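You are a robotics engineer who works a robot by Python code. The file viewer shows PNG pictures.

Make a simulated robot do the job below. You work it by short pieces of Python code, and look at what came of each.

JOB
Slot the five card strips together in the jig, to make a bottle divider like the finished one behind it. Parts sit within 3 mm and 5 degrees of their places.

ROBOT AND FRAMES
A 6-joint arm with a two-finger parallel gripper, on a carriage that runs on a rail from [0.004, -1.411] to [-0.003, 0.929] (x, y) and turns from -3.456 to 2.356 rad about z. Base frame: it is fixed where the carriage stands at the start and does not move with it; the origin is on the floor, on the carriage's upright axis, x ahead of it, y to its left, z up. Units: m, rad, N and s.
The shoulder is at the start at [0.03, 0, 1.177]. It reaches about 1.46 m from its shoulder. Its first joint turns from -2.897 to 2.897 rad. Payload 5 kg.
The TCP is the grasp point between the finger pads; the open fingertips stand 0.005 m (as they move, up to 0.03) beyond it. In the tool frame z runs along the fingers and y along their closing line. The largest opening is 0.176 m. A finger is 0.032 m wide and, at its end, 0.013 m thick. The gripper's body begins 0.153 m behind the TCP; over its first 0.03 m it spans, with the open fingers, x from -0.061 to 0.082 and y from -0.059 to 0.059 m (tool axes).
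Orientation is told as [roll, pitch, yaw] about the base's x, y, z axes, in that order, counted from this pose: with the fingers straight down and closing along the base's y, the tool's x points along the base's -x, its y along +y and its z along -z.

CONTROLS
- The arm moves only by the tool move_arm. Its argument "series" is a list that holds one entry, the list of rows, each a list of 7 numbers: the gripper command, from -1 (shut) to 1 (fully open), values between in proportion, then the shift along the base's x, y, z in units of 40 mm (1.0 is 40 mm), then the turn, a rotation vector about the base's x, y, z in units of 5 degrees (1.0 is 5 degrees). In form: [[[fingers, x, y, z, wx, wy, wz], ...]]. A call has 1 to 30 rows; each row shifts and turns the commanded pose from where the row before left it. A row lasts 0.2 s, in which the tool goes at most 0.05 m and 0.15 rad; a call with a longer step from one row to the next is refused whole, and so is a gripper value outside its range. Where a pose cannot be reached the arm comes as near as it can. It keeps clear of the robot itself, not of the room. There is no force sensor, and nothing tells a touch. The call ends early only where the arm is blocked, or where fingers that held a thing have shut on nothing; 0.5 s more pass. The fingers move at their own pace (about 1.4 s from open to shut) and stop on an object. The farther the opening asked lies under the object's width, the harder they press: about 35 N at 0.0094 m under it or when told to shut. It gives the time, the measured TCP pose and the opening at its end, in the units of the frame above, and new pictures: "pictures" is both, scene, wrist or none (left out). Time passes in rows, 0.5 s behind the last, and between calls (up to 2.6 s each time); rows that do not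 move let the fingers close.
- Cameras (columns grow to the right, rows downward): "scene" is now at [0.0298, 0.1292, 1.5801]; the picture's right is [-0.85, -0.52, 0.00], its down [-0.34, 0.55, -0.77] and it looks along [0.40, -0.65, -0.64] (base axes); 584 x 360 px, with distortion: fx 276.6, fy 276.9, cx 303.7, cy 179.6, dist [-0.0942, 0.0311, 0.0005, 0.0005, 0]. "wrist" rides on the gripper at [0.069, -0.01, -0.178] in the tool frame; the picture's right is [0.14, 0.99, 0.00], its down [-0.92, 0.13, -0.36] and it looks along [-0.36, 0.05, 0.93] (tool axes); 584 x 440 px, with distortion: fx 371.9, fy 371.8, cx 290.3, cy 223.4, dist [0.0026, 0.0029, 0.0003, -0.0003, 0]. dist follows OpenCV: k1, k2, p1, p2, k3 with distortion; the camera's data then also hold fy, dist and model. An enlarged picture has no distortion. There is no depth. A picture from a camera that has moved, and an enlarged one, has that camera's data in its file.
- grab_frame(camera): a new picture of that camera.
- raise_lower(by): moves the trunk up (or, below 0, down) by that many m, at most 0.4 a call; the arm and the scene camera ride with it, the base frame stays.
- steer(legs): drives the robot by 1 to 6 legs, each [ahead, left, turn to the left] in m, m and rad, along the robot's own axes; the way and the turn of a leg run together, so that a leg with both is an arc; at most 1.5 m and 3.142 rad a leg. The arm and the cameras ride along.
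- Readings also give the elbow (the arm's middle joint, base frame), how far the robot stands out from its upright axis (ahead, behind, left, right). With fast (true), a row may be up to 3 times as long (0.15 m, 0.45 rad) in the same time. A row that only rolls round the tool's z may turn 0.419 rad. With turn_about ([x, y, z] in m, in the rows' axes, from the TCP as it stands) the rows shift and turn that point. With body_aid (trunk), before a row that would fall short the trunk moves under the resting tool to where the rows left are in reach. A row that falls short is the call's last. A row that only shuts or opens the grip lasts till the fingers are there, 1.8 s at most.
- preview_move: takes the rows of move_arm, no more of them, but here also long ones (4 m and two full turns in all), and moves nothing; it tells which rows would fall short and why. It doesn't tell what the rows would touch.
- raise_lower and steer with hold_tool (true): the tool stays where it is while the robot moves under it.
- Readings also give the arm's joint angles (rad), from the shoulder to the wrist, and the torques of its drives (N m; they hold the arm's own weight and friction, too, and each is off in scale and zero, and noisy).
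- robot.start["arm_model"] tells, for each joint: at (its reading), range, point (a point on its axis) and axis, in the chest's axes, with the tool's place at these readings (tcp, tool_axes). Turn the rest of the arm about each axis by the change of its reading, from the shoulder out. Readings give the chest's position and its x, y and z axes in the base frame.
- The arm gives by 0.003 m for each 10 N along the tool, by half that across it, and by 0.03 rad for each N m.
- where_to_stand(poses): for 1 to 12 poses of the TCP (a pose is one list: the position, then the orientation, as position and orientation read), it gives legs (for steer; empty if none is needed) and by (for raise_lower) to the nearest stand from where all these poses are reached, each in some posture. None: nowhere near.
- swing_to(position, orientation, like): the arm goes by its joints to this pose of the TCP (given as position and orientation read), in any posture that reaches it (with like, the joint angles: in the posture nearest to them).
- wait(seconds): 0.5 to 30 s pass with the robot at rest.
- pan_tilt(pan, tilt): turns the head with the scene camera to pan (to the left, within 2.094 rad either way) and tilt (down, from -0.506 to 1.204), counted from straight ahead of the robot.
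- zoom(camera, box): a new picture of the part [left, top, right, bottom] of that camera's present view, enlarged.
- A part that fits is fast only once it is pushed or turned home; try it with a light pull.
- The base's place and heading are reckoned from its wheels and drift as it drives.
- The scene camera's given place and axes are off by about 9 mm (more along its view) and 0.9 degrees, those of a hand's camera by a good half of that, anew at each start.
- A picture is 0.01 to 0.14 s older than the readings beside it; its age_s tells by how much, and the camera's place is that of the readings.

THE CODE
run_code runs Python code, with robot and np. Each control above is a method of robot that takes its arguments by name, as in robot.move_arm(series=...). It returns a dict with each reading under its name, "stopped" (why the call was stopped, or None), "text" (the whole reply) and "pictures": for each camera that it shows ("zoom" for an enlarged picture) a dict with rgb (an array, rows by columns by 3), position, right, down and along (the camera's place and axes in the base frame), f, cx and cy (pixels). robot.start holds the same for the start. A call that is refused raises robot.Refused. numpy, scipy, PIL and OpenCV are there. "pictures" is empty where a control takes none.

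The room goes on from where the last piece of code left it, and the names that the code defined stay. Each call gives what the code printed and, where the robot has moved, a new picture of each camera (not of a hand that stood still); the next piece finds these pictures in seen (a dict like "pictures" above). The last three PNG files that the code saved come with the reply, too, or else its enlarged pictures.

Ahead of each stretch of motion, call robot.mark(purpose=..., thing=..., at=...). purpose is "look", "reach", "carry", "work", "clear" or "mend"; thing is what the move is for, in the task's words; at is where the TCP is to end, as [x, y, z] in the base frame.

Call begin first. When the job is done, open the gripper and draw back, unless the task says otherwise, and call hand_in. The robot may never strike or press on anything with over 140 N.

Request:
begin()

```text
The code runs in /workdir/runs/start0.
time: 0.0
position: [-0.036, -0.5984, 1.1746]
orientation: [-0.001, 0.001, 0.001]
finger_gap: 0.176
joint angles: [1.681, 0.279, 0.0, 2.025, 0.0, 0.838, -1.681]
joint torques: [-1.05, -39.59, -0.95, -16.77, -0.3, 0.01, -0.04]
elbow: [0.006, -0.2237, 1.7899]
trunk travel left (down, up): [-0.144, 0.206]
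robot x, y, heading: [-0.0015, 0.001, -0.002]
stands out: [0.247, 0.247, 1.16, 1.641]
chest position: [0.0011, -0.0008, 1.1764]
chest axes: [[1.0, 0.0, 0.0], [0.0, 1.0, 0.0], [0.0, 0.0, 1.0]]
head pan, tilt: [-1.019, 0.696]
at 0 s; pictures: scene, wrist
```

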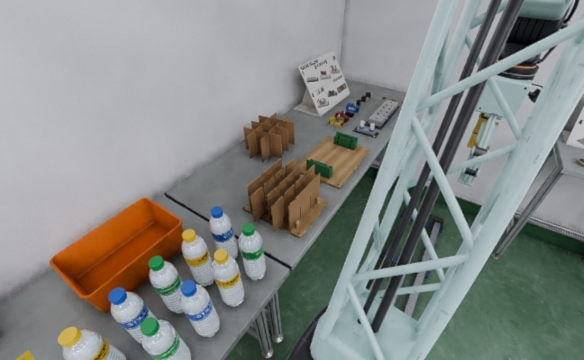

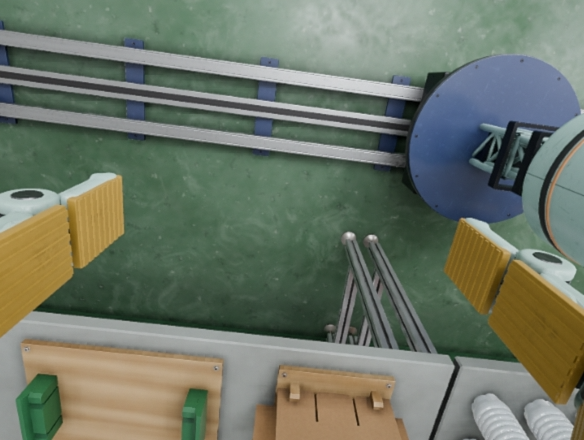

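```python
print(robot.start.keys())
for k,v in robot.start.items():
    if k not in ('pictures',): print(k, v)
for k,v in robot.start['pictures'].items():
    print(k, {a:b for a,b in v.items() if a!='rgb'})
z1=robot.zoom(camera='scene', box=[230,100,380,245])
z2=robot.zoom(camera='scene', box=[235,150,335,245])
z3=robot.zoom(camera='scene', box=[290,120,380,195])
```

```text
dict_keys(['stopped', 'text', 'time', 'position', 'orientation', 'finger_gap', 'joint angles', 'joint torques', 'elbow', 'trunk travel left (down, up)', 'robot x, y, heading', 'stands out', 'chest position', 'chest axes', 'head pan, tilt', 'pictures', 'arm_model'])
stopped None
text time: 0.0
position: [-0.036, -0.5984, 1.1746]
orientation: [-0.001, 0.001, 0.001]
finger_gap: 0.176
joint angles: [1.681, 0.279, 0.0, 2.025, 0.0, 0.838, -1.681]
joint torques: [-1.05, -39.59, -0.95, -16.77, -0.3, 0.01, -0.04]
elbow: [0.006, -0.2237, 1.7899]
trunk travel left (down, up): [-0.144, 0.206]
robot x, y, heading: [-0.0015, 0.001, -0.002]
stands out: [0.247, 0.247, 1.16, 1.641]
chest position: [0.0011, -0.0008, 1.1764]
chest axes: [[1.0, 0.0, 0.0], [0.0, 1.0, 0.0], [0.0, 0.0, 1.0]]
head pan, tilt: [-1.019, 0.696]
time 0.0
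position [-0.036, -0.5984, 1.1746]
orientation [-0.001, 0.001, 0.001]
finger_gap 0.176
joint angles [1.681, 0.279, 0.0, 2.025, 0.0, 0.838, -1.681]
joint torques [-1.05, -39.59, -0.95, -16.77, -0.3, 0.01, -0.04]
elbow [0.006, -0.2237, 1.7899]
trunk travel left (down, up) [-0.144, 0.206]
robot x, y, heading [-0.0015, 0.001, -0.002]
stands out [0.247, 0.247, 1.16, 1.641]
chest position [0.0011, -0.0008, 1.1764]
chest axes [[1.0, 0.0, 0.0], [0.0, 1.0, 0.0], [0.0, 0.0, 1.0]]
head pan, tilt [-1.019, 0.696]
arm_model {'at': [1.68058, 0.2796, 0.0, 2.02476, -0.00017, 0.83723, -1.68058], 'range': [[-2.86234, 2.86234], [-1.46608, 2.05949], [0.0, 0.0], [0.03491, 2.56563], [-2.86234, 2.86234], [-2.00713, 2.00713], [-3.00197, 3.00197]], 'point': [[0.03, 0.0, -0.178], [0.03, 0.0, 0.0], [0.0241, -0.0535, 0.1873], [0.0056, -0.2212, 0.612], [-0.0099, -0.3623, 0.5446], [-0.036, -0.5984, 0.3304], [-0.036, -0.5984, 0.2604]], 'axis': [[0.0, 0.0, -1.0], [0.994, -0.1096, 0.0], [0.0, 0.0, 0.0], [0.994, -0.1096, 0.0], [-0.0814, -0.7383, -0.6696], [0.994, -0.1095, -0.0001], [-0.0001, 0.0, -1.0]], 'slides': [False, False, False, False, False, False, False], 'tcp': [-0.036, -0.5984, -0.0026], 'tool_axes': [[-1.0, -0.0001, 0.0001], [-0.0001, 1.0, 0.0], [-0.0001, 0.0, -1.0]]}
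scene {'position': array([0.0298, 0.1292, 1.5801]), 'right': array([-0.8513, -0.5246,  0.    ]), 'down': array([-0.3362,  0.5456, -0.7677]), 'along': array([ 0.4027, -0.6535, -0.6409]), 'f': 276.6, 'cx': 303.7, 'cy': 179.6, 'fy': 276.9, 'dist': array([-0.0942,  0.0311,  0.0005,  0.0005,  0.    ]), 'model': 'radial', 'age_s': 0.024}
wrist {'position': array([-0.105 , -0.606 ,  1.3519]), 'right': array([-1.400e-01,  9.902e-01, -6.000e-04]), 'down': array([0.9232, 0.1307, 0.3614]), 'along': array([ 0.3579,  0.0501, -0.9324]), 'f': 371.9, 'cx': 290.3, 'cy': 223.4, 'fy': 371.8, 'dist': array([ 0.0026,  0.0029,  0.0003, -0.0003,  0.    ]), 'model': 'radial', 'age_s': 0.046}
at 0 s; pictures: 002_zoom.png, 003_zoom.png, 004_zoom.png
```

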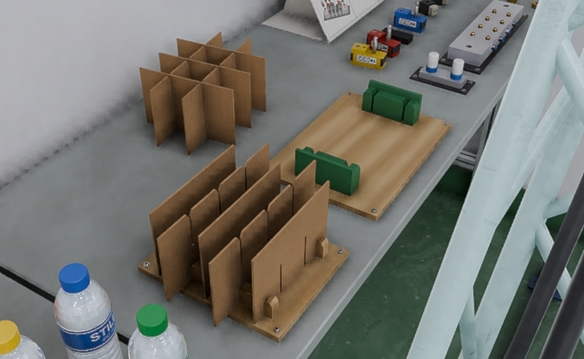

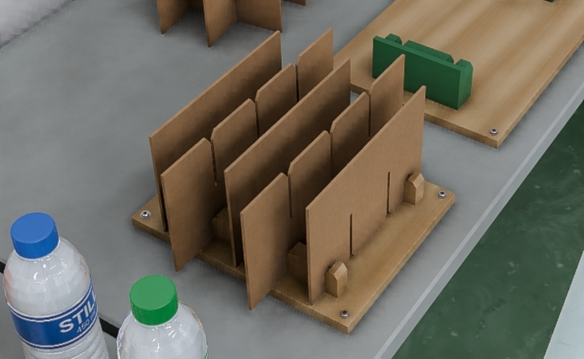

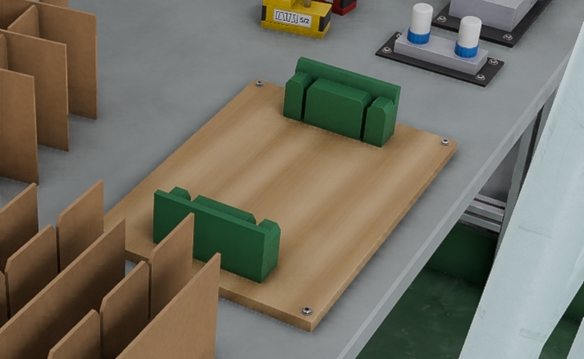

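```python
z4=robot.zoom(camera='scene', box=[235,105,305,170])
z5=robot.zoom(camera='wrist', box=[0,300,240,440])
z6=robot.zoom(camera='wrist', box=[240,340,420,440])
print({a:b for a,b in z6['pictures']['zoom'].items() if a!='rgb'}, z6['pictures']['zoom']['rgb'].shape)
print(z6['text'])
```

```text
{'position': array([-0.105 , -0.606 ,  1.3519]), 'right': array([-1.400e-01,  9.902e-01, -6.000e-04]), 'down': array([0.9232, 0.1307, 0.3614]), 'along': array([ 0.3579,  0.0501, -0.9324]), 'f': 1207.3, 'cx': 163.0, 'cy': -284.3, 'age_s': 0.046} (443, 584, 3)
3.25 times; it has an f, cx and cy of its own
at 0 s; pictures: 005_zoom.png, 006_zoom.png, 007_zoom.png
```

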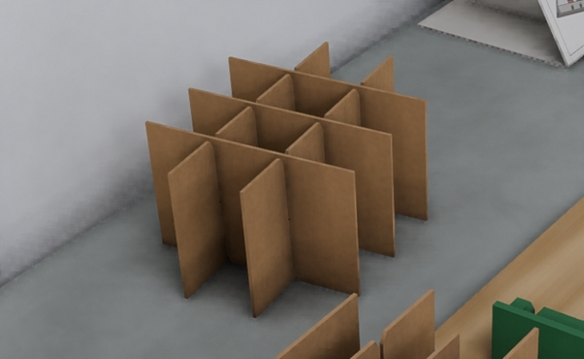

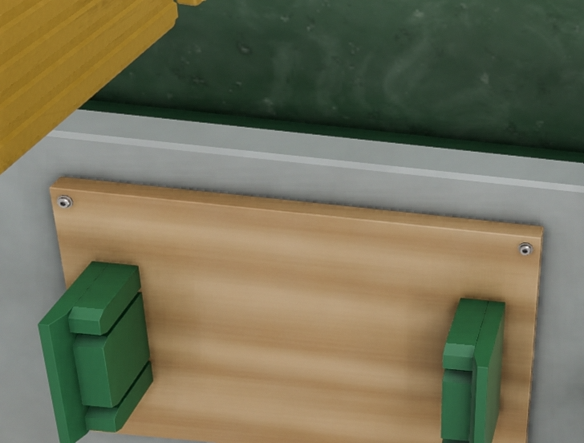

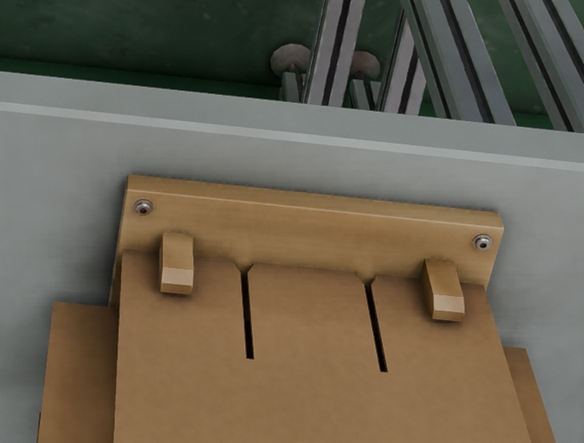

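```python
import cv2, pickle
from PIL import Image, ImageDraw
from scipy.spatial.transform import Rotation as Rot
from scipy.optimize import least_squares
np.set_printoptions(precision=4, suppress=True, linewidth=160)
def P(r): 
    p=r['pictures']; return p[list(p.keys())[0]]
def Kd(c):
    K=np.array([[c['f'],0,c['cx']],[0,c.get('fy',c['f']),c['cy']],[0,0,1.]])
    d=np.array(c.get('dist',np.zeros(5)),float)
    return K,d
def Rc(c): return np.array([c['right'],c['down'],c['along']],float)
def ray(c,uv):
    K,d=Kd(c)
    p=cv2.undistortPointsIter(np.array([[uv]],float),K,d,None,None,(cv2.TERM_CRITERIA_COUNT,50,1e-9)).ravel()
    v=Rc(c).T@np.array([p[0],p[1],1.]); return np.array(c['position'],float), v/np.linalg.norm(v)
def proj(c,X):
    X=np.atleast_2d(np.array(X,float)); K,d=Kd(c)
    Y=(X-c['position'])@Rc(c).T
    uv,_=cv2.projectPoints(Y,np.zeros(3),np.zeros(3),K,d); return uv.reshape(-1,2)
def onz(c,uv,z):
    o,v=ray(c,uv); return o+v*(z-o[2])/v[2]
def tri(obs):
    A=np.zeros((3,3));b=np.zeros(3);rs=[]
    for c,uv in obs:
        o,v=ray(c,uv);M=np.eye(3)-np.outer(v,v);A+=M;b+=M@o;rs.append((o,M))
    X=np.linalg.solve(A,b); return X,[round(float(np.linalg.norm(M@(X-o))),4) for o,M in rs]
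Z1,Z2,Z3,Z4,Z5,Z6=[P(z) for z in (z1,z2,z3,z4,z5,z6)]
print('jig screw near +y',tri([(Z3,(307,310)),(Z5,(526,249))]))
print('jig screw near -y',tri([(Z3,(445,142)),(Z5,(64,202))]))
print('rack screw near +y',tri([(Z2,(345,313.5)),(Z6,(483,241))]))
print('rack screw near -y',tri([(Z2,(442,194)),(Z6,(143,207))]))
print('slot end +y',tri([(Z2,(351,214)),(Z6,(384,371))]))
print('slot end -y',tri([(Z2,(389,172)),(Z6,(251,358))]))
```

```text
jig screw near +y (array([ 0.356 , -0.6637,  0.8539]), [0.0058, 0.0058])
jig screw near -y (array([ 0.3526, -0.9674,  0.8574]), [0.009, 0.009])
rack screw near +y (array([ 0.3566, -0.368 ,  0.8528]), [0.0027, 0.0027])
rack screw near -y (array([ 0.3573, -0.5494,  0.852 ]), [0.0047, 0.0047])
slot end +y (array([ 0.3862, -0.4258,  0.9136]), [0.0034, 0.0034])
slot end -y (array([ 0.3857, -0.4918,  0.9137]), [0.0041, 0.0041])
at 0 s; pictures: none, as the robot has not moved
```

```python
DB={}
last=robot.start
def snap(name,cam,box=None):
    r=robot.zoom(camera=cam,box=[int(round(b)) for b in box]) if box is not None else robot.grab_frame(camera=cam)
    c=dict(P(r)); c['cam']=cam; c['box']=box
    c['st']={k:last[k] for k in ('position','orientation','finger_gap','joint angles','chest position','chest axes','head pan, tilt','robot x, y, heading','time') if k in last}
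    DB[name]=c; return c
def around(cam,full,X,zf=6):
    uv=proj(full,X)[0]; H,W=full['rgb'].shape[:2]; w,h=W/zf,H/zf
    l=min(max(uv[0]-w/2,0),W-w); t=min(max(uv[1]-h/2,0),H-h); return [l,t,l+w,t+h]
s0=snap('s0','scene'); w0=snap('w0','wrist')
for n,c in zip(['s0_all','s0_rack','s0_jig','s0_model','w0_jig','w0_rack'],[Z1,Z2,Z3,Z4,Z5,Z6]):
    c=dict(c); c['cam']='scene' if n[0]=='s' else 'wrist'; c['st']=s0['st']; DB[n]=c
for n,uv in dict(s1a=(306,207),s1b=(425,86),L1a=(241,211),L1b=(404,54),s2a=(225,169),s2b=(350,59),L2a=(161,174),L2b=(332,27),s3a=(150,136),s3b=(280,30)).items():
    print(n,onz(Z2,uv,0.972))
print('rack far screw',onz(Z2,(146,214),0.853),'jig far screw',onz(Z3,(259,83),0.853))
# reach test for a stand at y=-0.65, trunk down by dz (poses shifted into the present stand)
for dz in (0,0.08,0.12):
    poses=[[x,y+0.65,z+dz,0,0,yaw] for x,y,yaw in [(0.386,-0.46,1.57),(0.52,-0.46,1.57),(0.405,-0.815,1.57),(0.44,-0.75,0),(0.44,-0.88,0)] for z in (0.96,1.15)]
    print(dz, robot.where_to_stand(poses=poses)['text'])
```

```text
s1a [ 0.3876 -0.3618  0.972 ]
s1b [ 0.382  -0.5535  0.972 ]
L1a [ 0.4304 -0.33    0.972 ]
L1b [ 0.424  -0.5868  0.972 ]
s2a [ 0.4724 -0.3633  0.972 ]
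s2b [ 0.4647 -0.5522  0.972 ]
L2a [ 0.5151 -0.3297  0.972 ]
L2b [ 0.5089 -0.5882  0.972 ]
s3a [ 0.5555 -0.3626  0.972 ]
s3b [ 0.5507 -0.5563  0.972 ]
rack far screw [ 0.5854 -0.3678  0.853 ] jig far screw [ 0.5565 -0.9631  0.853 ]
0 legs: [[-0.0014, 0.45, 0.0]]
by: 0.0
0.08 legs: [[-0.0011, 0.378, 0.0]]
by: 0.0
0.12 legs: [[-0.0014, 0.45, 0.0]]
by: 0.0
at 0 s; pictures: scene, wrist
```

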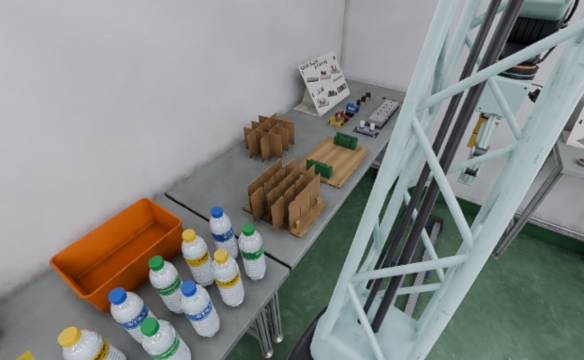

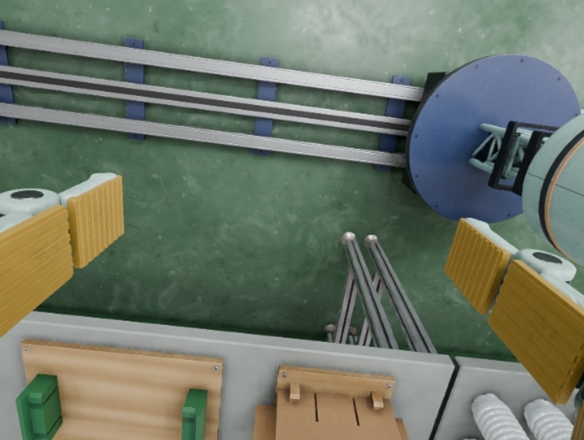

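```python
import time
base=[(0.385,-0.46,1.57),(0.555,-0.46,1.57),(0.42,-0.815,1.57),(0.455,-0.75,0),(0.455,-0.88,0)]
t0=time.time()
for ys in (0,-0.2,-0.65,-0.8,-1.0,-1.1):
  for dz in (0,0.12):
    out=[]
    for x,y,yaw in base:
        for z in (0.96,1.15):
            r=robot.where_to_stand(poses=[[x,y-ys,z+dz,0,0,yaw]])
            out.append('ok' if (r.get('legs')==[] and abs(r.get('by') or 0)<1e-6) else str(r.get('legs'))+str(r.get('by')))
    print(ys,dz,out, round(time.time()-t0))
```

```text
0 0 ['ok', 'ok', 'ok', 'ok', 'ok', '[[0.0002, -0.072, 0.0]]0.0', 'ok', '[]0.1', '[[0.0004, -0.147, 0.0]]0.0', '[[0.0005, -0.1511, 0.0]]0.0'] 2
0 0.12 ['ok', 'ok', 'ok', 'ok', '[[0.0002, -0.072, 0.0]]0.0', '[[0.0002, -0.072, 0.0]]0.1', 'ok', '[]0.2', '[[0.0004, -0.147, 0.0]]0.0', '[[0.0007, -0.222, 0.0]]0.0'] 3
-0.2 0 ['ok', 'ok', 'ok', 'ok', 'ok', 'ok', 'ok', 'ok', 'ok', 'ok'] 6
-0.2 0.12 ['ok', 'ok', 'ok', 'ok', 'ok', 'ok', 'ok', 'ok', 'ok', 'ok'] 8
-0.65 0 ['[]-0.1', 'ok', 'ok', 'ok', 'ok', 'ok', 'ok', 'ok', 'ok', 'ok'] 9
-0.65 0.12 ['ok', '[]0.2', 'ok', 'ok', 'ok', '[]0.1', 'ok', 'ok', 'ok', 'ok'] 11
-0.8 0 ['ok', '[]0.2', 'ok', 'ok', '[]-0.1', 'ok', 'ok', 'ok', 'ok', 'ok'] 13
-0.8 0.12 ['[]0.1', '[[0.0, 0.0, 0.262]]0.0', 'ok', '[[-0.0002, 0.078, 0.0]]0.0', 'ok', '[]0.1', 'ok', '[]0.1', 'ok', 'ok'] 15
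-1.0 0 ['ok', '[]0.1', 'ok', 'ok', 'ok', 'ok', 'ok', '[]0.1', 'ok', 'ok'] 16
-1.0 0.12 ['[]0.1', '[]0.2', 'ok', '[]0.1', 'ok', '[]0.1', '[]0.1', '[[-0.0002, 0.078, 0.0]]0.0', 'ok', 'ok'] 18
-1.1 0 ['ok', 'ok', 'ok', 'ok', 'ok', '[[-0.0002, 0.078, 0.0]]0.0', 'ok', '[]0.2', 'ok', 'ok'] 20
-1.1 0.12 ['ok', '[]0.1', 'ok', '[]0.1', '[]0.1', '[[0.0, 0.0, 0.262]]0.0', '[]0.1', '[[0.0, 0.0, 0.262]]0.0', 'ok', 'ok'] 22
at 0 s; pictures: scene, wrist
```

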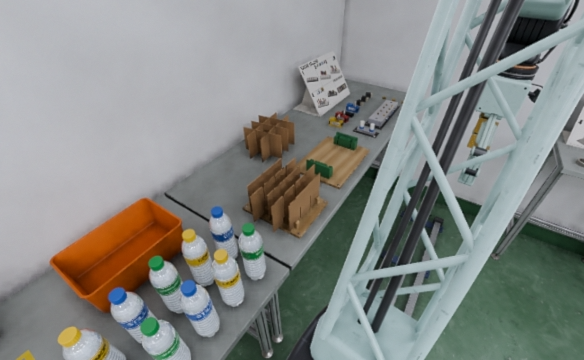

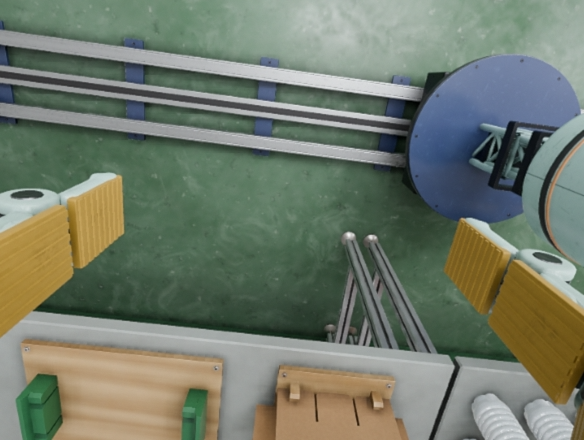

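```python
AM=robot.start['arm_model']
def fk(q):
    T=np.eye(4)
    for i in range(7):
        a=np.array(AM['axis'][i],float)
        if np.linalg.norm(a)<.5: continue
        a/=np.linalg.norm(a); p=np.array(AM['point'][i]); R=Rot.from_rotvec(a*(q[i]-AM['at'][i])).as_matrix()
        M=np.eye(4);M[:3,:3]=R;M[:3,3]=p-R@p;T=T@M
    return T[:3,:3]@np.array(AM['tcp'])+T[:3,3], T[:3,:3]@np.array(AM['tool_axes']).T
R0=np.diag([-1.,1,-1])
def Rtool(rpy): return Rot.from_euler('xyz',rpy).as_matrix()@R0
def ik(p,yaw,q0=None):
    h=np.arctan2(p[1],p[0]-.03)
    x0=np.array([-h,0.1,2.2,0,0.8,h-yaw])
    def f(x):
        q=np.insert(x,2,0);pp,R=fk(q);return np.r_[pp-p,Rot.from_matrix(R@Rtool([0,0,yaw]).T).as_rotvec()]
    return least_squares(f,x0).x
for ys,dz in ((0,0),(-0.2,0),(-0.65,0),(-0.65,0.12),(-0.8,0),(-1.1,0)):
    print(ys,dz)
    for x,y,yaw in base:
        print('  ',x,y,[np.round(ik(np.array([x,y-ys,z+dz-1.1764]),yaw),2).tolist() for z in (0.96,1.15)])
```

```text
0 0
   0.385 -0.46 [[0.91, 0.53, 2.24, -0.0, 0.37, -2.48], [0.91, 0.28, 2.09, -0.0, 0.77, -2.48]]
   0.555 -0.46 [[0.72, 0.63, 1.98, -0.0, 0.54, -2.29], [0.72, 0.42, 1.84, -0.0, 0.88, -2.29]]
   0.42 -0.815 [[1.12, 0.86, 1.43, -0.0, 0.85, -2.69], [1.12, 0.71, 1.29, -0.0, 1.14, -2.69]]
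   0.455 -0.75 [[1.06, 0.8, 1.56, -0.0, 0.78, -1.06], [1.06, 0.65, 1.42, -0.0, 1.07, -1.06]]
   0.455 -0.88 [[1.12, 0.96, 1.19, -0.0, 0.99, -1.12], [1.12, 0.84, 1.02, -0.0, 1.28, -1.12]]
-0.2 0
   0.385 -0.46 [[0.63, 0.43, 2.53, -0.0, 0.18, -2.2], [0.63, 0.1, 2.36, -0.0, 0.69, -2.2]]
   0.555 -0.46 [[0.46, 0.53, 2.23, -0.0, 0.38, -2.03], [0.46, 0.28, 2.08, -0.0, 0.78, -2.03]]
   0.42 -0.815 [[1.01, 0.66, 1.9, -0.0, 0.58, -2.58], [1.01, 0.46, 1.77, -0.0, 0.91, -2.58]]
   0.455 -0.75 [[0.91, 0.63, 1.98, -0.0, 0.53, -0.91], [0.91, 0.42, 1.85, -0.0, 0.87, -0.91]]
   0.455 -0.88 [[1.01, 0.73, 1.72, -0.0, 0.69, -1.01], [1.01, 0.56, 1.59, -0.0, 0.99, -1.01]]
-0.65 0
   0.385 -0.46 [[-0.49, 0.41, 2.61, -0.0, 0.12, -1.08], [-0.49, 0.05, 2.42, -0.0, 0.67, -1.08]]
   0.555 -0.46 [[-0.35, 0.51, 2.29, -0.0, 0.34, -1.22], [-0.35, 0.25, 2.14, -0.0, 0.75, -1.22]]
   0.42 -0.815 [[0.4, 0.42, 2.57, -0.0, 0.15, -1.97], [0.4, 0.07, 2.39, -0.0, 0.68, -1.97]]
   0.455 -0.75 [[0.23, 0.43, 2.54, -0.0, 0.17, -0.23], [0.23, 0.09, 2.37, -0.0, 0.68, -0.23]]
   0.455 -0.88 [[0.5, 0.46, 2.44, -0.0, 0.24, -0.5], [0.5, 0.15, 2.28, -0.0, 0.71, -0.5]]
-0.65 0.12
   0.385 -0.46 [[-0.49, 0.16, 2.51, -0.0, 0.48, -1.08], [-0.49, -0.09, 2.25, -0.0, 0.98, -1.08]]
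   0.555 -0.46 [[-0.35, 0.33, 2.21, -0.0, 0.6, -1.22], [-0.35, 0.14, 1.99, -0.0, 1.01, -1.22]]
   0.42 -0.815 [[0.4, 0.18, 2.47, -0.0, 0.49, -1.97], [0.4, -0.06, 2.22, -0.0, 0.98, -1.97]]
   0.455 -0.75 [[0.23, 0.2, 2.44, -0.0, 0.5, -0.23], [0.23, -0.04, 2.2, -0.0, 0.98, -0.23]]
   0.455 -0.88 [[0.5, 0.25, 2.36, -0.0, 0.54, -0.5], [0.5, 0.03, 2.12, -0.0, 0.99, -0.5]]
-0.8 0
   0.385 -0.46 [[-0.76, 0.46, 2.43, -0.0, 0.25, -0.81], [-0.76, 0.16, 2.27, -0.0, 0.71, -0.81]]
   0.555 -0.46 [[-0.57, 0.57, 2.14, -0.0, 0.44, -1.0], [-0.57, 0.33, 2.0, -0.0, 0.81, -1.0]]
   0.42 -0.815 [[0.04, 0.4, 2.63, -0.0, 0.1, -1.61], [0.04, 0.03, 2.44, -0.0, 0.67, -1.61]]
   0.455 -0.75 [[-0.12, 0.42, 2.56, -0.0, 0.16, 0.12], [-0.12, 0.08, 2.38, -0.0, 0.68, 0.12]]
   0.455 -0.88 [[0.19, 0.43, 2.55, -0.0, 0.17, -0.19], [0.19, 0.09, 2.37, -0.0, 0.68, -0.19]]
-1.1 0
   0.385 -0.46 [[-1.06, 0.66, 1.9, -0.0, 0.58, -0.51], [-1.06, 0.47, 1.76, -0.0, 0.91, -0.51]]
   0.555 -0.46 [[-0.88, 0.76, 1.65, -0.0, 0.73, -0.69], [-0.88, 0.6, 1.52, -0.0, 1.03, -0.69]]
   0.42 -0.815 [[-0.63, 0.46, 2.44, -0.0, 0.24, -0.94], [-0.63, 0.15, 2.28, -0.0, 0.71, -0.94]]
   0.455 -0.75 [[-0.69, 0.51, 2.3, -0.0, 0.33, 0.69], [-0.69, 0.24, 2.15, -0.0, 0.75, 0.69]]
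   0.455 -0.88 [[-0.48, 0.45, 2.45, -0.0, 0.23, 0.48], [-0.48, 0.15, 2.29, -0.0, 0.7, 0.48]]
at 0 s; pictures: none, as the robot has not moved
```

```python
print('other table corner',onz(s0,(557,146),0.84), 'leg foot',onz(s0,(495,257),0.0))
for ys,h in ((-0.19,-0.55),(-0.19,-0.7)):
    Rz=Rot.from_euler('z',h).as_matrix()
    print('hand goes to',Rz@np.array([-0.036,-0.598,1.17])+[0,ys,0], 'px',proj(s0,Rz@np.array([-0.036,-0.598,1.17])+[0,ys,0]))
    poses=[]
    for x,y,yaw in base:
        for z in (0.955,1.15):
            p=Rz.T@np.array([x,y-ys,z]); poses.append([*p,0,0,yaw-h])
    print(robot.where_to_stand(poses=poses)['text'])
    print(np.array([ik(np.array(p[:3])-[0,0,1.1764],p[5]) for p in poses]))
robot.zoom(camera='scene',box=[400,0,584,360]);
robot.zoom(camera='scene',box=[440,60,560,200]);
```

```text
other table corner [-0.4947 -1.5605  0.84  ] leg foot [-0.5394 -1.4662 -0.    ]
hand goes to [-0.3433 -0.681   1.17  ] px [[601.6606 179.0685]]
legs: []
by: 0.0
[[ 0.0658  0.4415  2.5341 -0.0001  0.166  -2.1857]
 [ 0.0658  0.0969  2.3589 -0.      0.6858 -2.1858]
 [-0.1022  0.5424  2.2257 -0.      0.3736 -2.0178]
 [-0.1022  0.2848  2.0806 -0.      0.7762 -2.0178]
 [ 0.4463  0.663   1.9116 -0.      0.567  -2.5663]
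 [ 0.4463  0.4595  1.7782 -0.      0.9039 -2.5663]
 [ 0.3528  0.6325  1.9885 -0.      0.5206 -0.9028]
 [ 0.3528  0.4178  1.8535 -0.      0.8703 -0.9028]
 [ 0.4537  0.7375  1.7284 -0.      0.6757 -1.0037]
 [ 0.4537  0.5572  1.5954 -0.      0.989  -1.0037]]
hand goes to [-0.4128 -0.6242  1.17  ] px [[649.1172 203.3846]]
legs: []
by: 0.0
[[-0.0944  0.4415  2.5339 -0.0001  0.1661 -2.1755]
 [-0.0944  0.097   2.3588 -0.      0.6858 -2.1756]
 [-0.2597  0.543   2.2239 -0.      0.3747 -2.0103]
 [-0.2597  0.2859  2.0789 -0.      0.7768 -2.0103]
 [ 0.2905  0.6615  1.9155 -0.      0.5646 -2.5605]
 [ 0.2905  0.4574  1.782  -0.      0.9022 -2.5605]
 [ 0.1966  0.6314  1.9913 -0.      0.5189 -0.8966]
 [ 0.1966  0.4162  1.8563 -0.      0.8691 -0.8966]
 [ 0.2985  0.7358  1.7326 -0.      0.6732 -0.9985]
 [ 0.2985  0.5549  1.5997 -0.      0.9869 -0.9985]]
at 0 s; pictures: scene, wrist, 137_zoom.png, 138_zoom.png
```

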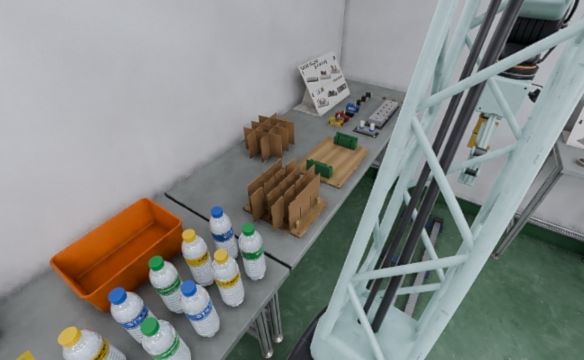

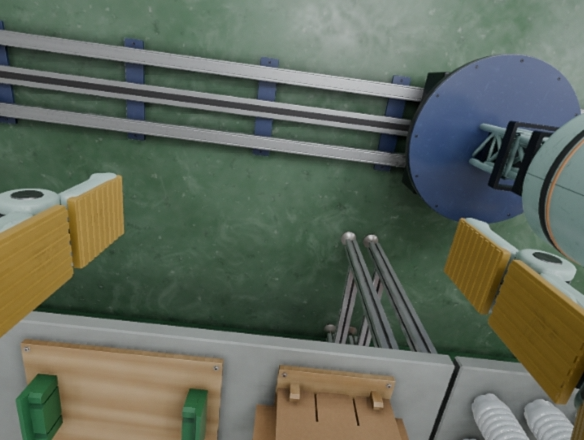

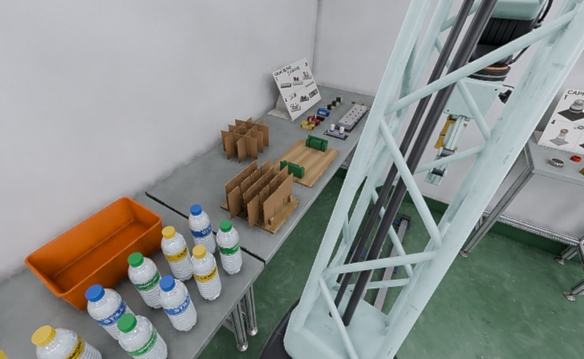

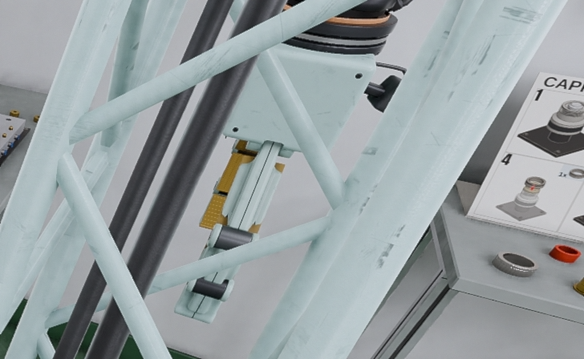

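```python
ys,h=-0.18,-0.6
Rz=Rot.from_euler('z',h).as_matrix()
p=Rz.T@np.array([-0.036,-0.5984-ys,1.1746]); w=robot.where_to_stand(poses=[[*p,0,0,-h]]); print(w['text'])
if w['legs']==[] and not w['by']:
    robot.mark(purpose='reach',thing='card strips in the rack',at=[-0.036,-0.598,1.175])
    last=robot.steer(legs=[[0,ys,0],[0,0,h]],hold_tool=True); print(last['text'])
    robot.mark(purpose='look',thing='jig and card strips',at=list(last['position']))
    last=robot.pan_tilt(pan=-0.36,tilt=0.72); print(last['text'])
```

```text
legs: []
by: 0.0
time: 9.2
position: [-0.0355, -0.5991, 1.1744]
orientation: [-0.001, 0.003, -0.001]
finger_gap: 0.176
joint angles: [1.122, 0.019, 0.0, 2.386, -0.003, 0.737, -1.716]
joint torques: [-0.42, -22.53, -1.41, -15.92, -0.36, 0.22, -0.06]
elbow: [0.0158, -0.2545, 1.8237]
trunk travel left (down, up): [-0.144, 0.206]
robot x, y, heading: [0.0029, -0.1801, -0.595]
stands out: [0.936, 0.868, 1.181, 1.282]
chest position: [0.0017, -0.1794, 1.1776]
chest axes: [[0.8269, -0.5624, -0.0001], [0.5624, 0.8269, 0.0001], [0.0001, -0.0001, 1.0]]
head pan, tilt: [-1.019, 0.696]
time: 10.7
position: [-0.0356, -0.599, 1.1745]
orientation: [-0.001, 0.003, -0.001]
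finger_gap: 0.176
joint angles: [1.122, 0.019, 0.0, 2.386, -0.002, 0.737, -1.716]
joint torques: [0.02, -21.18, -0.85, -16.12, -0.45, 0.05, -0.11]
elbow: [0.0158, -0.2545, 1.8237]
trunk travel left (down, up): [-0.144, 0.206]
robot x, y, heading: [0.0029, -0.1801, -0.595]
stands out: [0.936, 0.868, 1.181, 1.282]
chest position: [0.0016, -0.1793, 1.1776]
chest axes: [[0.8269, -0.5624, 0.0], [0.5624, 0.8269, 0.0], [0.0, 0.0, 1.0]]
head pan, tilt: [-0.358, 0.723]
at 11 s; pictures: scene, wrist
```

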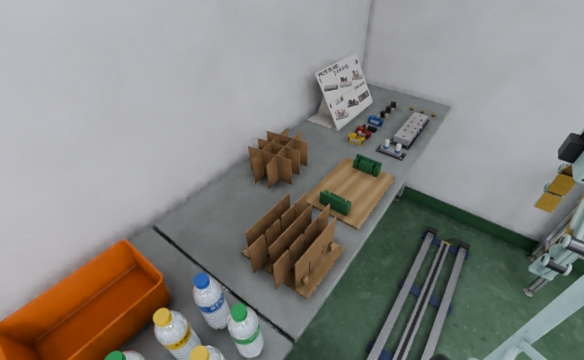

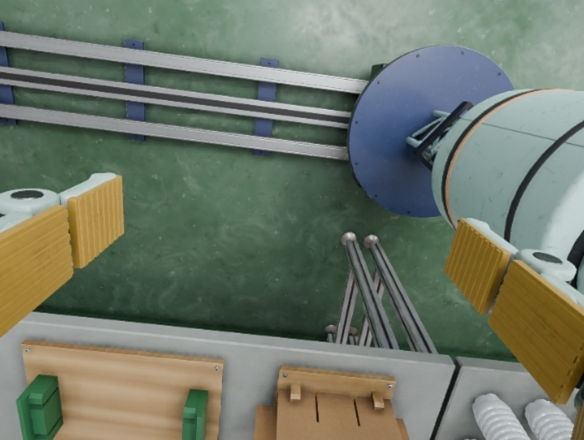

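```python
s1=snap('s1','scene'); w1=snap('w1','wrist')
print({a:b for a,b in s1.items() if a not in('rgb','st')})
snap('w1_jigA','wrist',around('wrist',w1,[0.37,-0.95,0.86],5))
snap('w1_jigB','wrist',around('wrist',w1,[0.38,-0.68,0.86],5))
snap('w1_rack','wrist',around('wrist',w1,[0.385,-0.46,0.88],4))
snap('s1_model','scene',[245,122,315,192])
snap('s1_jig','scene',[300,150,400,232])
snap('s1_rack','scene',[238,190,348,302])
```

```text
{'position': array([ 0.1562, -0.0712,  1.5776]), 'right': array([-0.8165, -0.5773,  0.    ]), 'down': array([-0.3817,  0.5398, -0.7503]), 'along': array([ 0.4332, -0.6126, -0.6611]), 'f': 276.6, 'cx': 303.7, 'cy': 179.6, 'fy': 276.9, 'dist': array([-0.0942,  0.0311,  0.0005,  0.0005,  0.    ]), 'model': 'radial', 'age_s': 0.045, 'cam': 'scene', 'box': None}
at 11 s; pictures: 149_zoom.png, 150_zoom.png, 151_zoom.png
```

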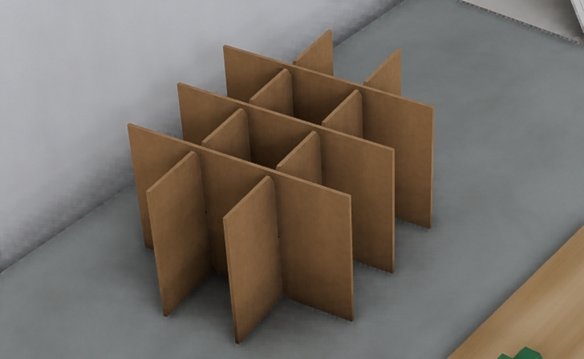

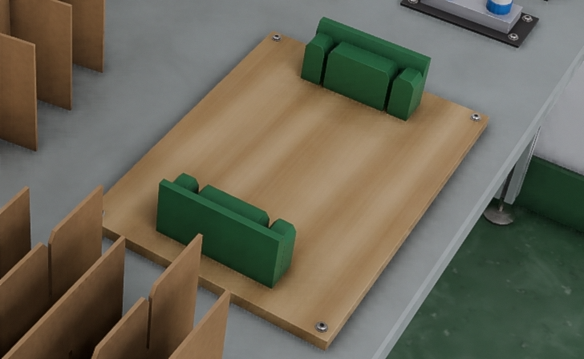

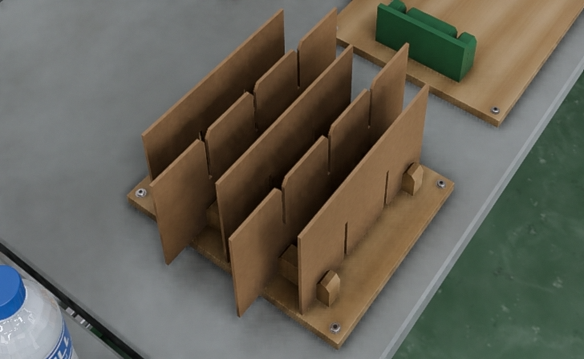

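```python
from scipy.interpolate import CubicSpline, PchipInterpolator
CMD={'p':np.array([-0.036,-0.5986,1.1745]),'R':Rot.identity(),'g':1.0}
def G(gap): return float(np.clip(gap/0.088-1,-1,1))
def rows_from(ps,Rs,gs):
    rows=[];p=CMD['p'].copy();R=CMD['R']
    for q,S,g in zip(ps,Rs,gs):
        rows.append([float(g),*((q-p)/0.04).tolist(),*((S*R.inv()).as_rotvec()/np.radians(5)).tolist()]);p=q;R=S
    return rows
def ease(t): return t*t*(3-2*t)
def bez(ctrl,n=400):
    ctrl=np.array(ctrl,float);t=np.linspace(0,1,n)[:,None];pts=[c[None]+0*t for c in ctrl]
    while len(pts)>1: pts=[(1-t)*a+t*b for a,b in zip(pts[:-1],pts[1:])]
    return pts[0]
def plan(ctrl,R1=None,g1=None,n=10,rs=(0,1),gs=(0,1),path=None):
    c=bez([CMD['p'],*ctrl]) if path is None else path
    s=np.r_[0,np.cumsum(np.linalg.norm(np.diff(c,axis=0),axis=1))]+np.linspace(0,1e-9,len(c));s/=s[-1]
    u=ease(np.arange(1,n+1)/n)
    ps=np.array([np.interp(u,s,c[:,k]) for k in range(3)]).T
    R1=CMD['R'] if R1 is None else R1; g1=CMD['g'] if g1 is None else g1
    w=(R1*CMD['R'].inv()).as_rotvec()
    f=lambda u,a: np.clip((u-a[0])/(a[1]-a[0]),0,1)
    Rs=[Rot.from_rotvec(w*f(x,rs))*CMD['R'] for x in u]
    gg=[CMD['g']+(g1-CMD['g'])*f(x,gs) for x in u]
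    return ps,Rs,gg
LOG=[]
def go(pl,check=True):
    global last
    ps,Rs,gg=pl; rows=rows_from(ps,Rs,gg)
    last=robot.move_arm(series=[rows])
    CMD.update(p=np.array(ps[-1]),R=Rs[-1],g=gg[-1]); LOG.append((dict(CMD),last))
    print('stopped',last['stopped'],'| t',last['time'],'pos',last['position'],'cmd',CMD['p'],'| ori',last['orientation'],'cmd',CMD['R'].as_euler('xyz'),'| gap',last['finger_gap'])
    print('   q',last['joint angles'],'tau',last['joint torques'],'chest',last['chest position'])
    if last['stopped']: print(last['text'])
    return last
def prev(pl):
    rows=rows_from(*pl);a=np.array(rows)
    print('max step',np.linalg.norm(a[:,1:4],axis=1).max()*.04,np.linalg.norm(a[:,4:],axis=1).max()*np.radians(5))
    r=robot.preview_move(series=[rows]);print(r['text']);return r
def YAW(a): return Rot.from_euler('z',a)
pl=plan([[0.10,-0.70,1.175],[0.27,-0.68,1.15]],YAW(0.17),1.0,n=12)
r=prev(pl)
print({k:v for k,v in r.items() if k!='text'})
```

```text
max step 0.040362899579902536 0.021053240740740758
every row is in reach
{'stopped': None, 'every row is in reach': '', 'pictures': {}}
at 11 s; pictures: scene, wrist
```

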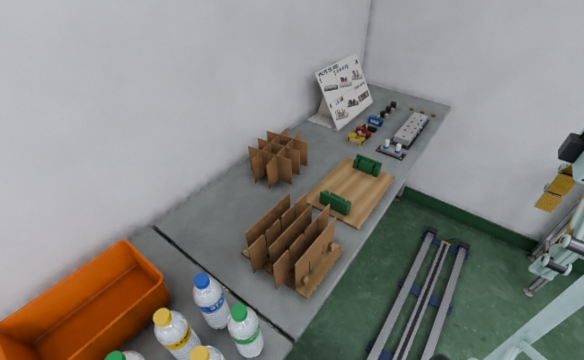

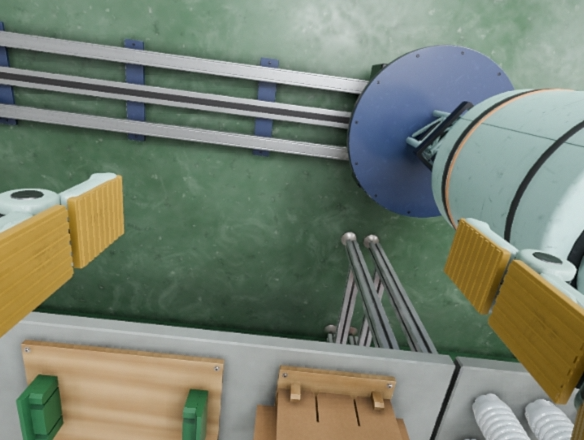

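```python
def toolR(st): return Rtool(st['orientation'])
Rt=toolR(w0['st']); CAMp=Rt.T@(w0['position']-np.array(w0['st']['position'])); CAMR=Rc(w0)@Rt
print(CAMp,CAMR)
Rt=toolR(w1['st']); print(Rt.T@(w1['position']-np.array(w1['st']['position'])), Rc(w1)@Rt)
def vcam(p,yaw):
    Rt=Rtool([0,0,yaw]);c={k:w0[k] for k in('f','fy','cx','cy','dist')};R=CAMR@Rt.T
    c.update(position=np.array(p)+Rt@CAMp,right=R[0],down=R[1],along=R[2]);return c
scr=np.array([[.356,-.664,.853],[.353,-.967,.853],[.556,-.967,.853],[.558,-.664,.853],[.357,-.368,.853],[.357,-.549,.853],[.585,-.549,.853],[.585,-.368,.853]])
for p,y in (([.27,-.68,1.15],.17),([.36,-.68,1.14],.25),([.33,-.68,1.15],.5),([.40,-.68,1.14],.7),([.48,-.60,1.11],1.2)):
    print(p,y,np.round(proj(vcam(p,y),scr)).tolist())
```

```text
[ 0.0692 -0.0077 -0.1772] [[ 0.139   0.9903 -0.0003]
 [-0.923   0.1294 -0.3625]
 [-0.3589  0.0507  0.932 ]]
[ 0.0686 -0.0083 -0.1775] [[ 0.1387  0.9904 -0.0007]
 [-0.9225  0.1289 -0.3639]
 [-0.3602  0.0511  0.9315]]
[0.27, -0.68, 1.15] 0.17 [[281.0, 204.0], [49.0, 131.0], [37.0, 269.0], [241.0, 324.0], [478.0, 265.0], [360.0, 229.0], [307.0, 356.0], [412.0, 383.0]]
[0.36, -0.68, 1.14] 0.25 [[302.0, 141.0], [53.0, 34.0], [27.0, 196.0], [246.0, 275.0], [504.0, 227.0], [384.0, 177.0], [313.0, 316.0], [420.0, 353.0]]
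[0.33, -0.68, 1.15] 0.5 [[287.0, 162.0], [67.0, -3.0], [-1.0, 146.0], [203.0, 274.0], [449.0, 283.0], [354.0, 213.0], [258.0, 326.0], [349.0, 381.0]]
[0.4, -0.68, 1.14] 0.7 [[324.0, 125.0], [129.0, -112.0], [13.0, 40.0], [209.0, 228.0], [457.0, 284.0], [381.0, 193.0], [254.0, 294.0], [334.0, 368.0]]
[0.48, -0.6, 1.11] 1.2 [[388.0, 58.0], [339.0, -370.0], [92.0, -281.0], [207.0, 103.0], [417.0, 291.0], [400.0, 162.0], [215.0, 204.0], [254.0, 324.0]]
at 11 s; pictures: none, as the robot has not moved
```

```python
robot.mark(purpose='reach',thing='first long card strip',at=[0.512,-0.458,0.97])
pl=plan([[0.15,-0.73,1.175],[0.37,-0.69,1.14]],YAW(0.25),1.0,n=15)
go(pl)
s2=snap('s2','scene'); w2=snap('w2','wrist')
```

```text
stopped None | t 14.0 pos [0.3699, -0.6884, 1.1403] cmd [ 0.37 -0.69  1.14] | ori [0.0, 0.005, 0.246] cmd [0.   0.   0.25] | gap 0.176
   q [0.36, 0.314, 0.0, 2.061, -0.007, 0.768, -1.199] tau [0.3, -41.92, -0.81, -16.2, -0.41, 0.12, -0.02] chest [0.0017, -0.1793, 1.1776]
at 14 s; pictures: scene, wrist
```

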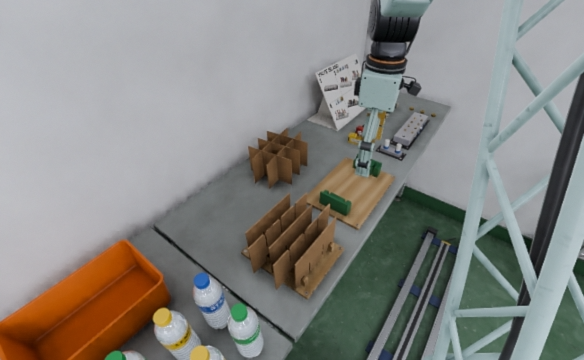

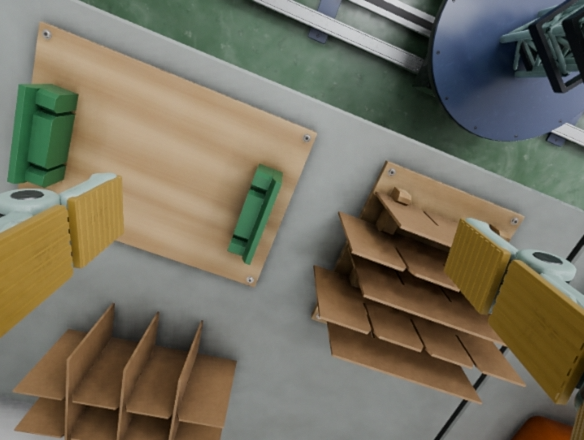

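```python
def mosaic(name,cam,region=None,S=6):
    full=snap(name,cam); H,W=full['rgb'].shape[:2]
    l,t,r,b=region or (0,0,W,H)
    tw,th=int(np.ceil(W/S)),int(np.ceil(H/S))
    nx=max(1,int(np.ceil((r-l-tw)/(tw*0.93)))+1); ny=max(1,int(np.ceil((b-t-th)/(th*0.93)))+1)
    M={k:full[k] for k in('position','right','down','along','st','cam')}
    M.update(f=full['f']*S,cx=(full['cx']+.5)*S-.5,cy=(full['cy']+.5)*S-.5)
    acc=np.zeros((H*S,W*S,3),np.float32);wt=np.zeros((H*S,W*S),np.float32)
    for y in np.linspace(t,max(t,b-th),ny):
        for x in np.linspace(l,max(l,r-tw),nx):
            x0,y0=int(min(x,W-tw)),int(min(y,H-th))
            c=P(robot.zoom(camera=cam,box=[x0,y0,x0+tw,y0+th])); h,w=c['rgb'].shape[:2]
            k=M['f']/c['f']; ky=M['f']/c.get('fy',c['f'])
            ox,oy=M['cx']-k*c['cx'],M['cy']-ky*c['cy']
            X0,Y0=max(0,int(ox)),max(0,int(oy));X1,Y1=min(W*S,int(ox+k*w)+1),min(H*S,int(oy+ky*h)+1)
            if X1<=X0 or Y1<=Y0: continue
            A=np.array([[k,0,ox-X0],[0,ky,oy-Y0]])
            ww=np.minimum.outer(np.minimum(np.arange(h),np.arange(h)[::-1]),np.minimum(np.arange(w),np.arange(w)[::-1])).clip(0,20).astype(np.float32)+1e-3
            W2=cv2.warpAffine(ww,A,(X1-X0,Y1-Y0)); I=cv2.warpAffine(c['rgb'].astype(np.float32),A,(X1-X0,Y1-Y0),flags=cv2.INTER_CUBIC,borderMode=cv2.BORDER_REPLICATE)
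            acc[Y0:Y1,X0:X1]+=I*W2[...,None];wt[Y0:Y1,X0:X1]+=W2
    M['rgb']=(acc/np.maximum(wt,1e-6)[...,None]).clip(0,255).astype(np.uint8)
    DB[name.upper()]=M; return M
def show(c,box,fn,out=1100,pts=None,segs=None,gamma=1.0,grid=True):
    l,t,r,b=[int(v) for v in box]; k=out/max(r-l,b-t)
    im=Image.fromarray(c['rgb']).crop((l,t,r,b)).resize((int((r-l)*k),int((b-t)*k)),Image.LANCZOS)
    if gamma!=1: im=Image.fromarray((255*(np.array(im)/255.)**gamma).astype(np.uint8))
    d=ImageDraw.Draw(im); T=lambda p:((p[0]-l+.5)*k-.5,(p[1]-t+.5)*k-.5)
    if grid:
        st=[s for s in(10,20,50,100,200,500) if s*k>=60][0]
        for x in range((l//st+1)*st,r,st): d.line([T((x,t)),(T((x,t))[0],8)],fill='yellow');d.text((T((x,t))[0]+2,8),str(x),fill='yellow')
        for y in range((t//st+1)*st,b,st): d.line([T((l,y)),(8,T((l,y))[1])],fill='yellow');d.text((10,T((l,y))[1]-5),str(y),fill='yellow')
    for s in segs or []:
        a,e=proj(c,[s[0],s[1]]); d.line([T(a),T(e)],fill=s[2] if len(s)>2 else 'cyan')
    for p in ([] if pts is None else pts):
        x,y=T(p); d.line([x-5,y,x+5,y],fill='red');d.line([x,y-5,x,y+5],fill='red')
    if fn: im.save(fn); print(fn,'px = (%d,%d) + shown/%.4f'%(l,t,k))
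    return im
t0=time.time()
W2=mosaic('w2','wrist'); print(time.time()-t0)
S2=mosaic('s2','scene',(235,70,425,305)); print(time.time()-t0)
show(W2,(0,60,700,1200),'a.png'); show(W2,(1250,700,2000,1800),'b.png'); show(W2,(1800,900,3250,2500),'c.png')
```

```text
34.08953523635864
44.79137682914734
a.png px = (0,60) + shown/0.9649
b.png px = (1250,700) + shown/1.0000
c.png px = (1800,900) + shown/0.6875
at 14 s; pictures: a.png, b.png, c.png
```

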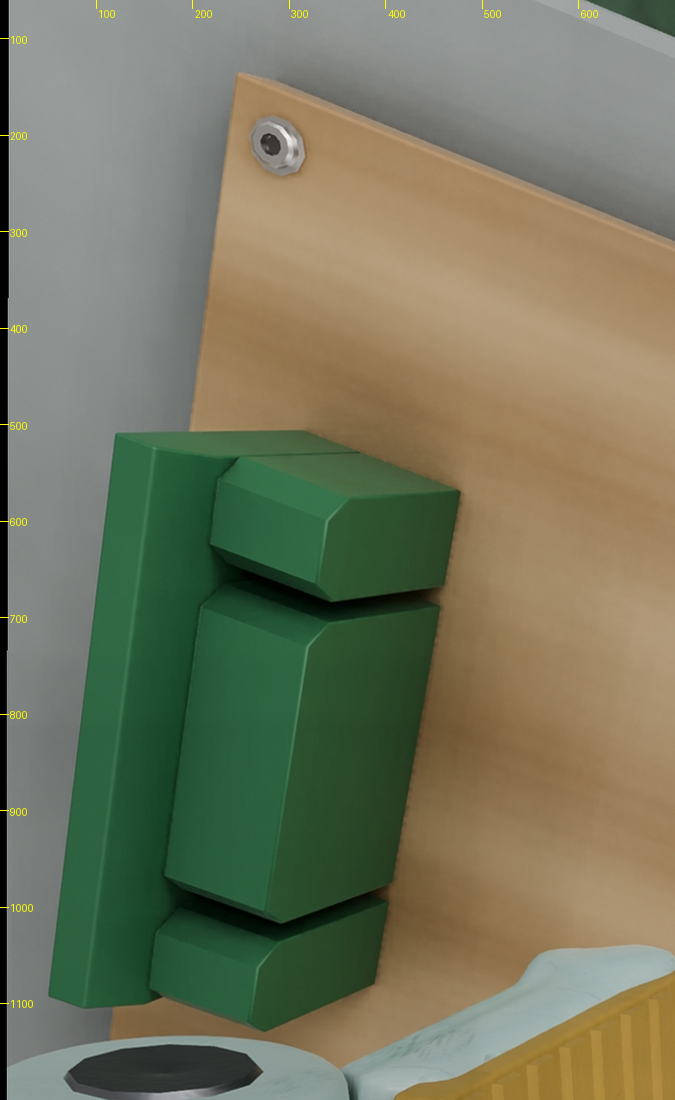

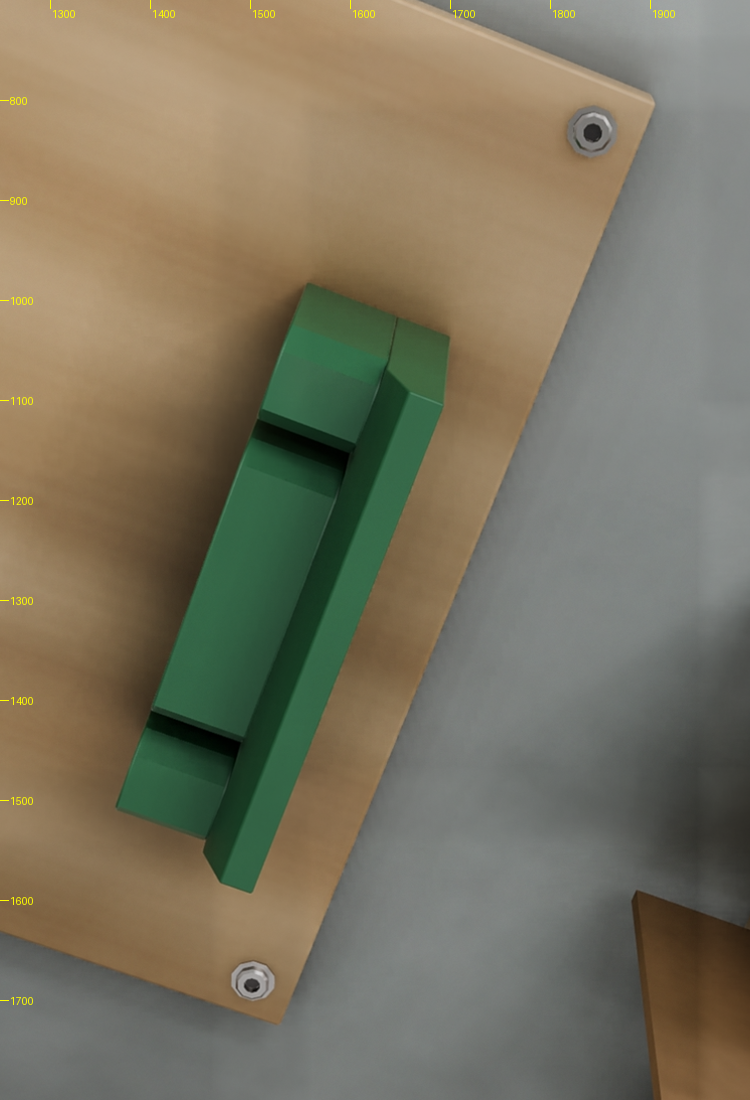

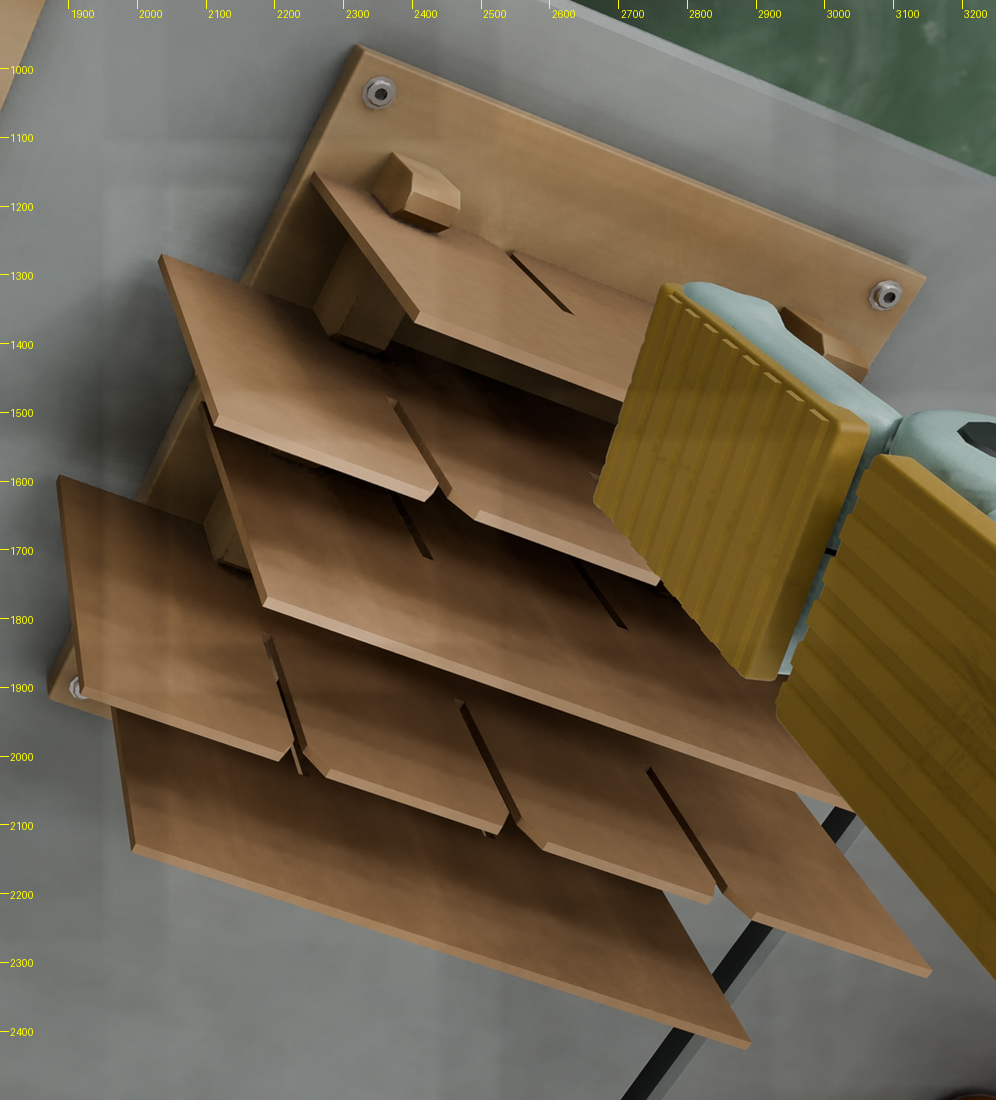

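```python
def montage(items,fn,cell=360,cols=3,gamma=0.8):
    rows=(len(items)+cols-1)//cols; M=Image.new('RGB',(cell*cols,cell*rows))
    for i,it in enumerate(items):
        c,uv,r,lab=it[:4]; kw=it[4] if len(it)>4 else {}
        u,v=int(round(uv[0])),int(round(uv[1]))
        im=show(c,(u-r,v-r,u+r,v+r),None,out=cell,gamma=gamma,**kw); ImageDraw.Draw(im).text((cell//2-30,cell-14),lab,fill='white')
        ImageDraw.Draw(im).rectangle([0,0,cell-1,cell-1],outline='black')
        M.paste(im,((i%cols)*cell,(i//cols)*cell))
    M.save(fn)
M=Image.new('RGB',(1168,890))
for i,n in enumerate(['w1_jigA','w1_jigB','w1_rack']): M.paste(Image.fromarray(DB[n]['rgb']),((i%2)*584,(i//2)*445))
M.save('a.png')
show(W2,(1850,1100,2750,2200),'b.png',gamma=.8)
show(S2,(1400,1100,2200,1840),'c.png',out=1200,gamma=.7)
```

```text
b.png px = (1850,1100) + shown/1.0000
c.png px = (1400,1100) + shown/1.5000
at 14 s; pictures: a.png, b.png, c.png
```

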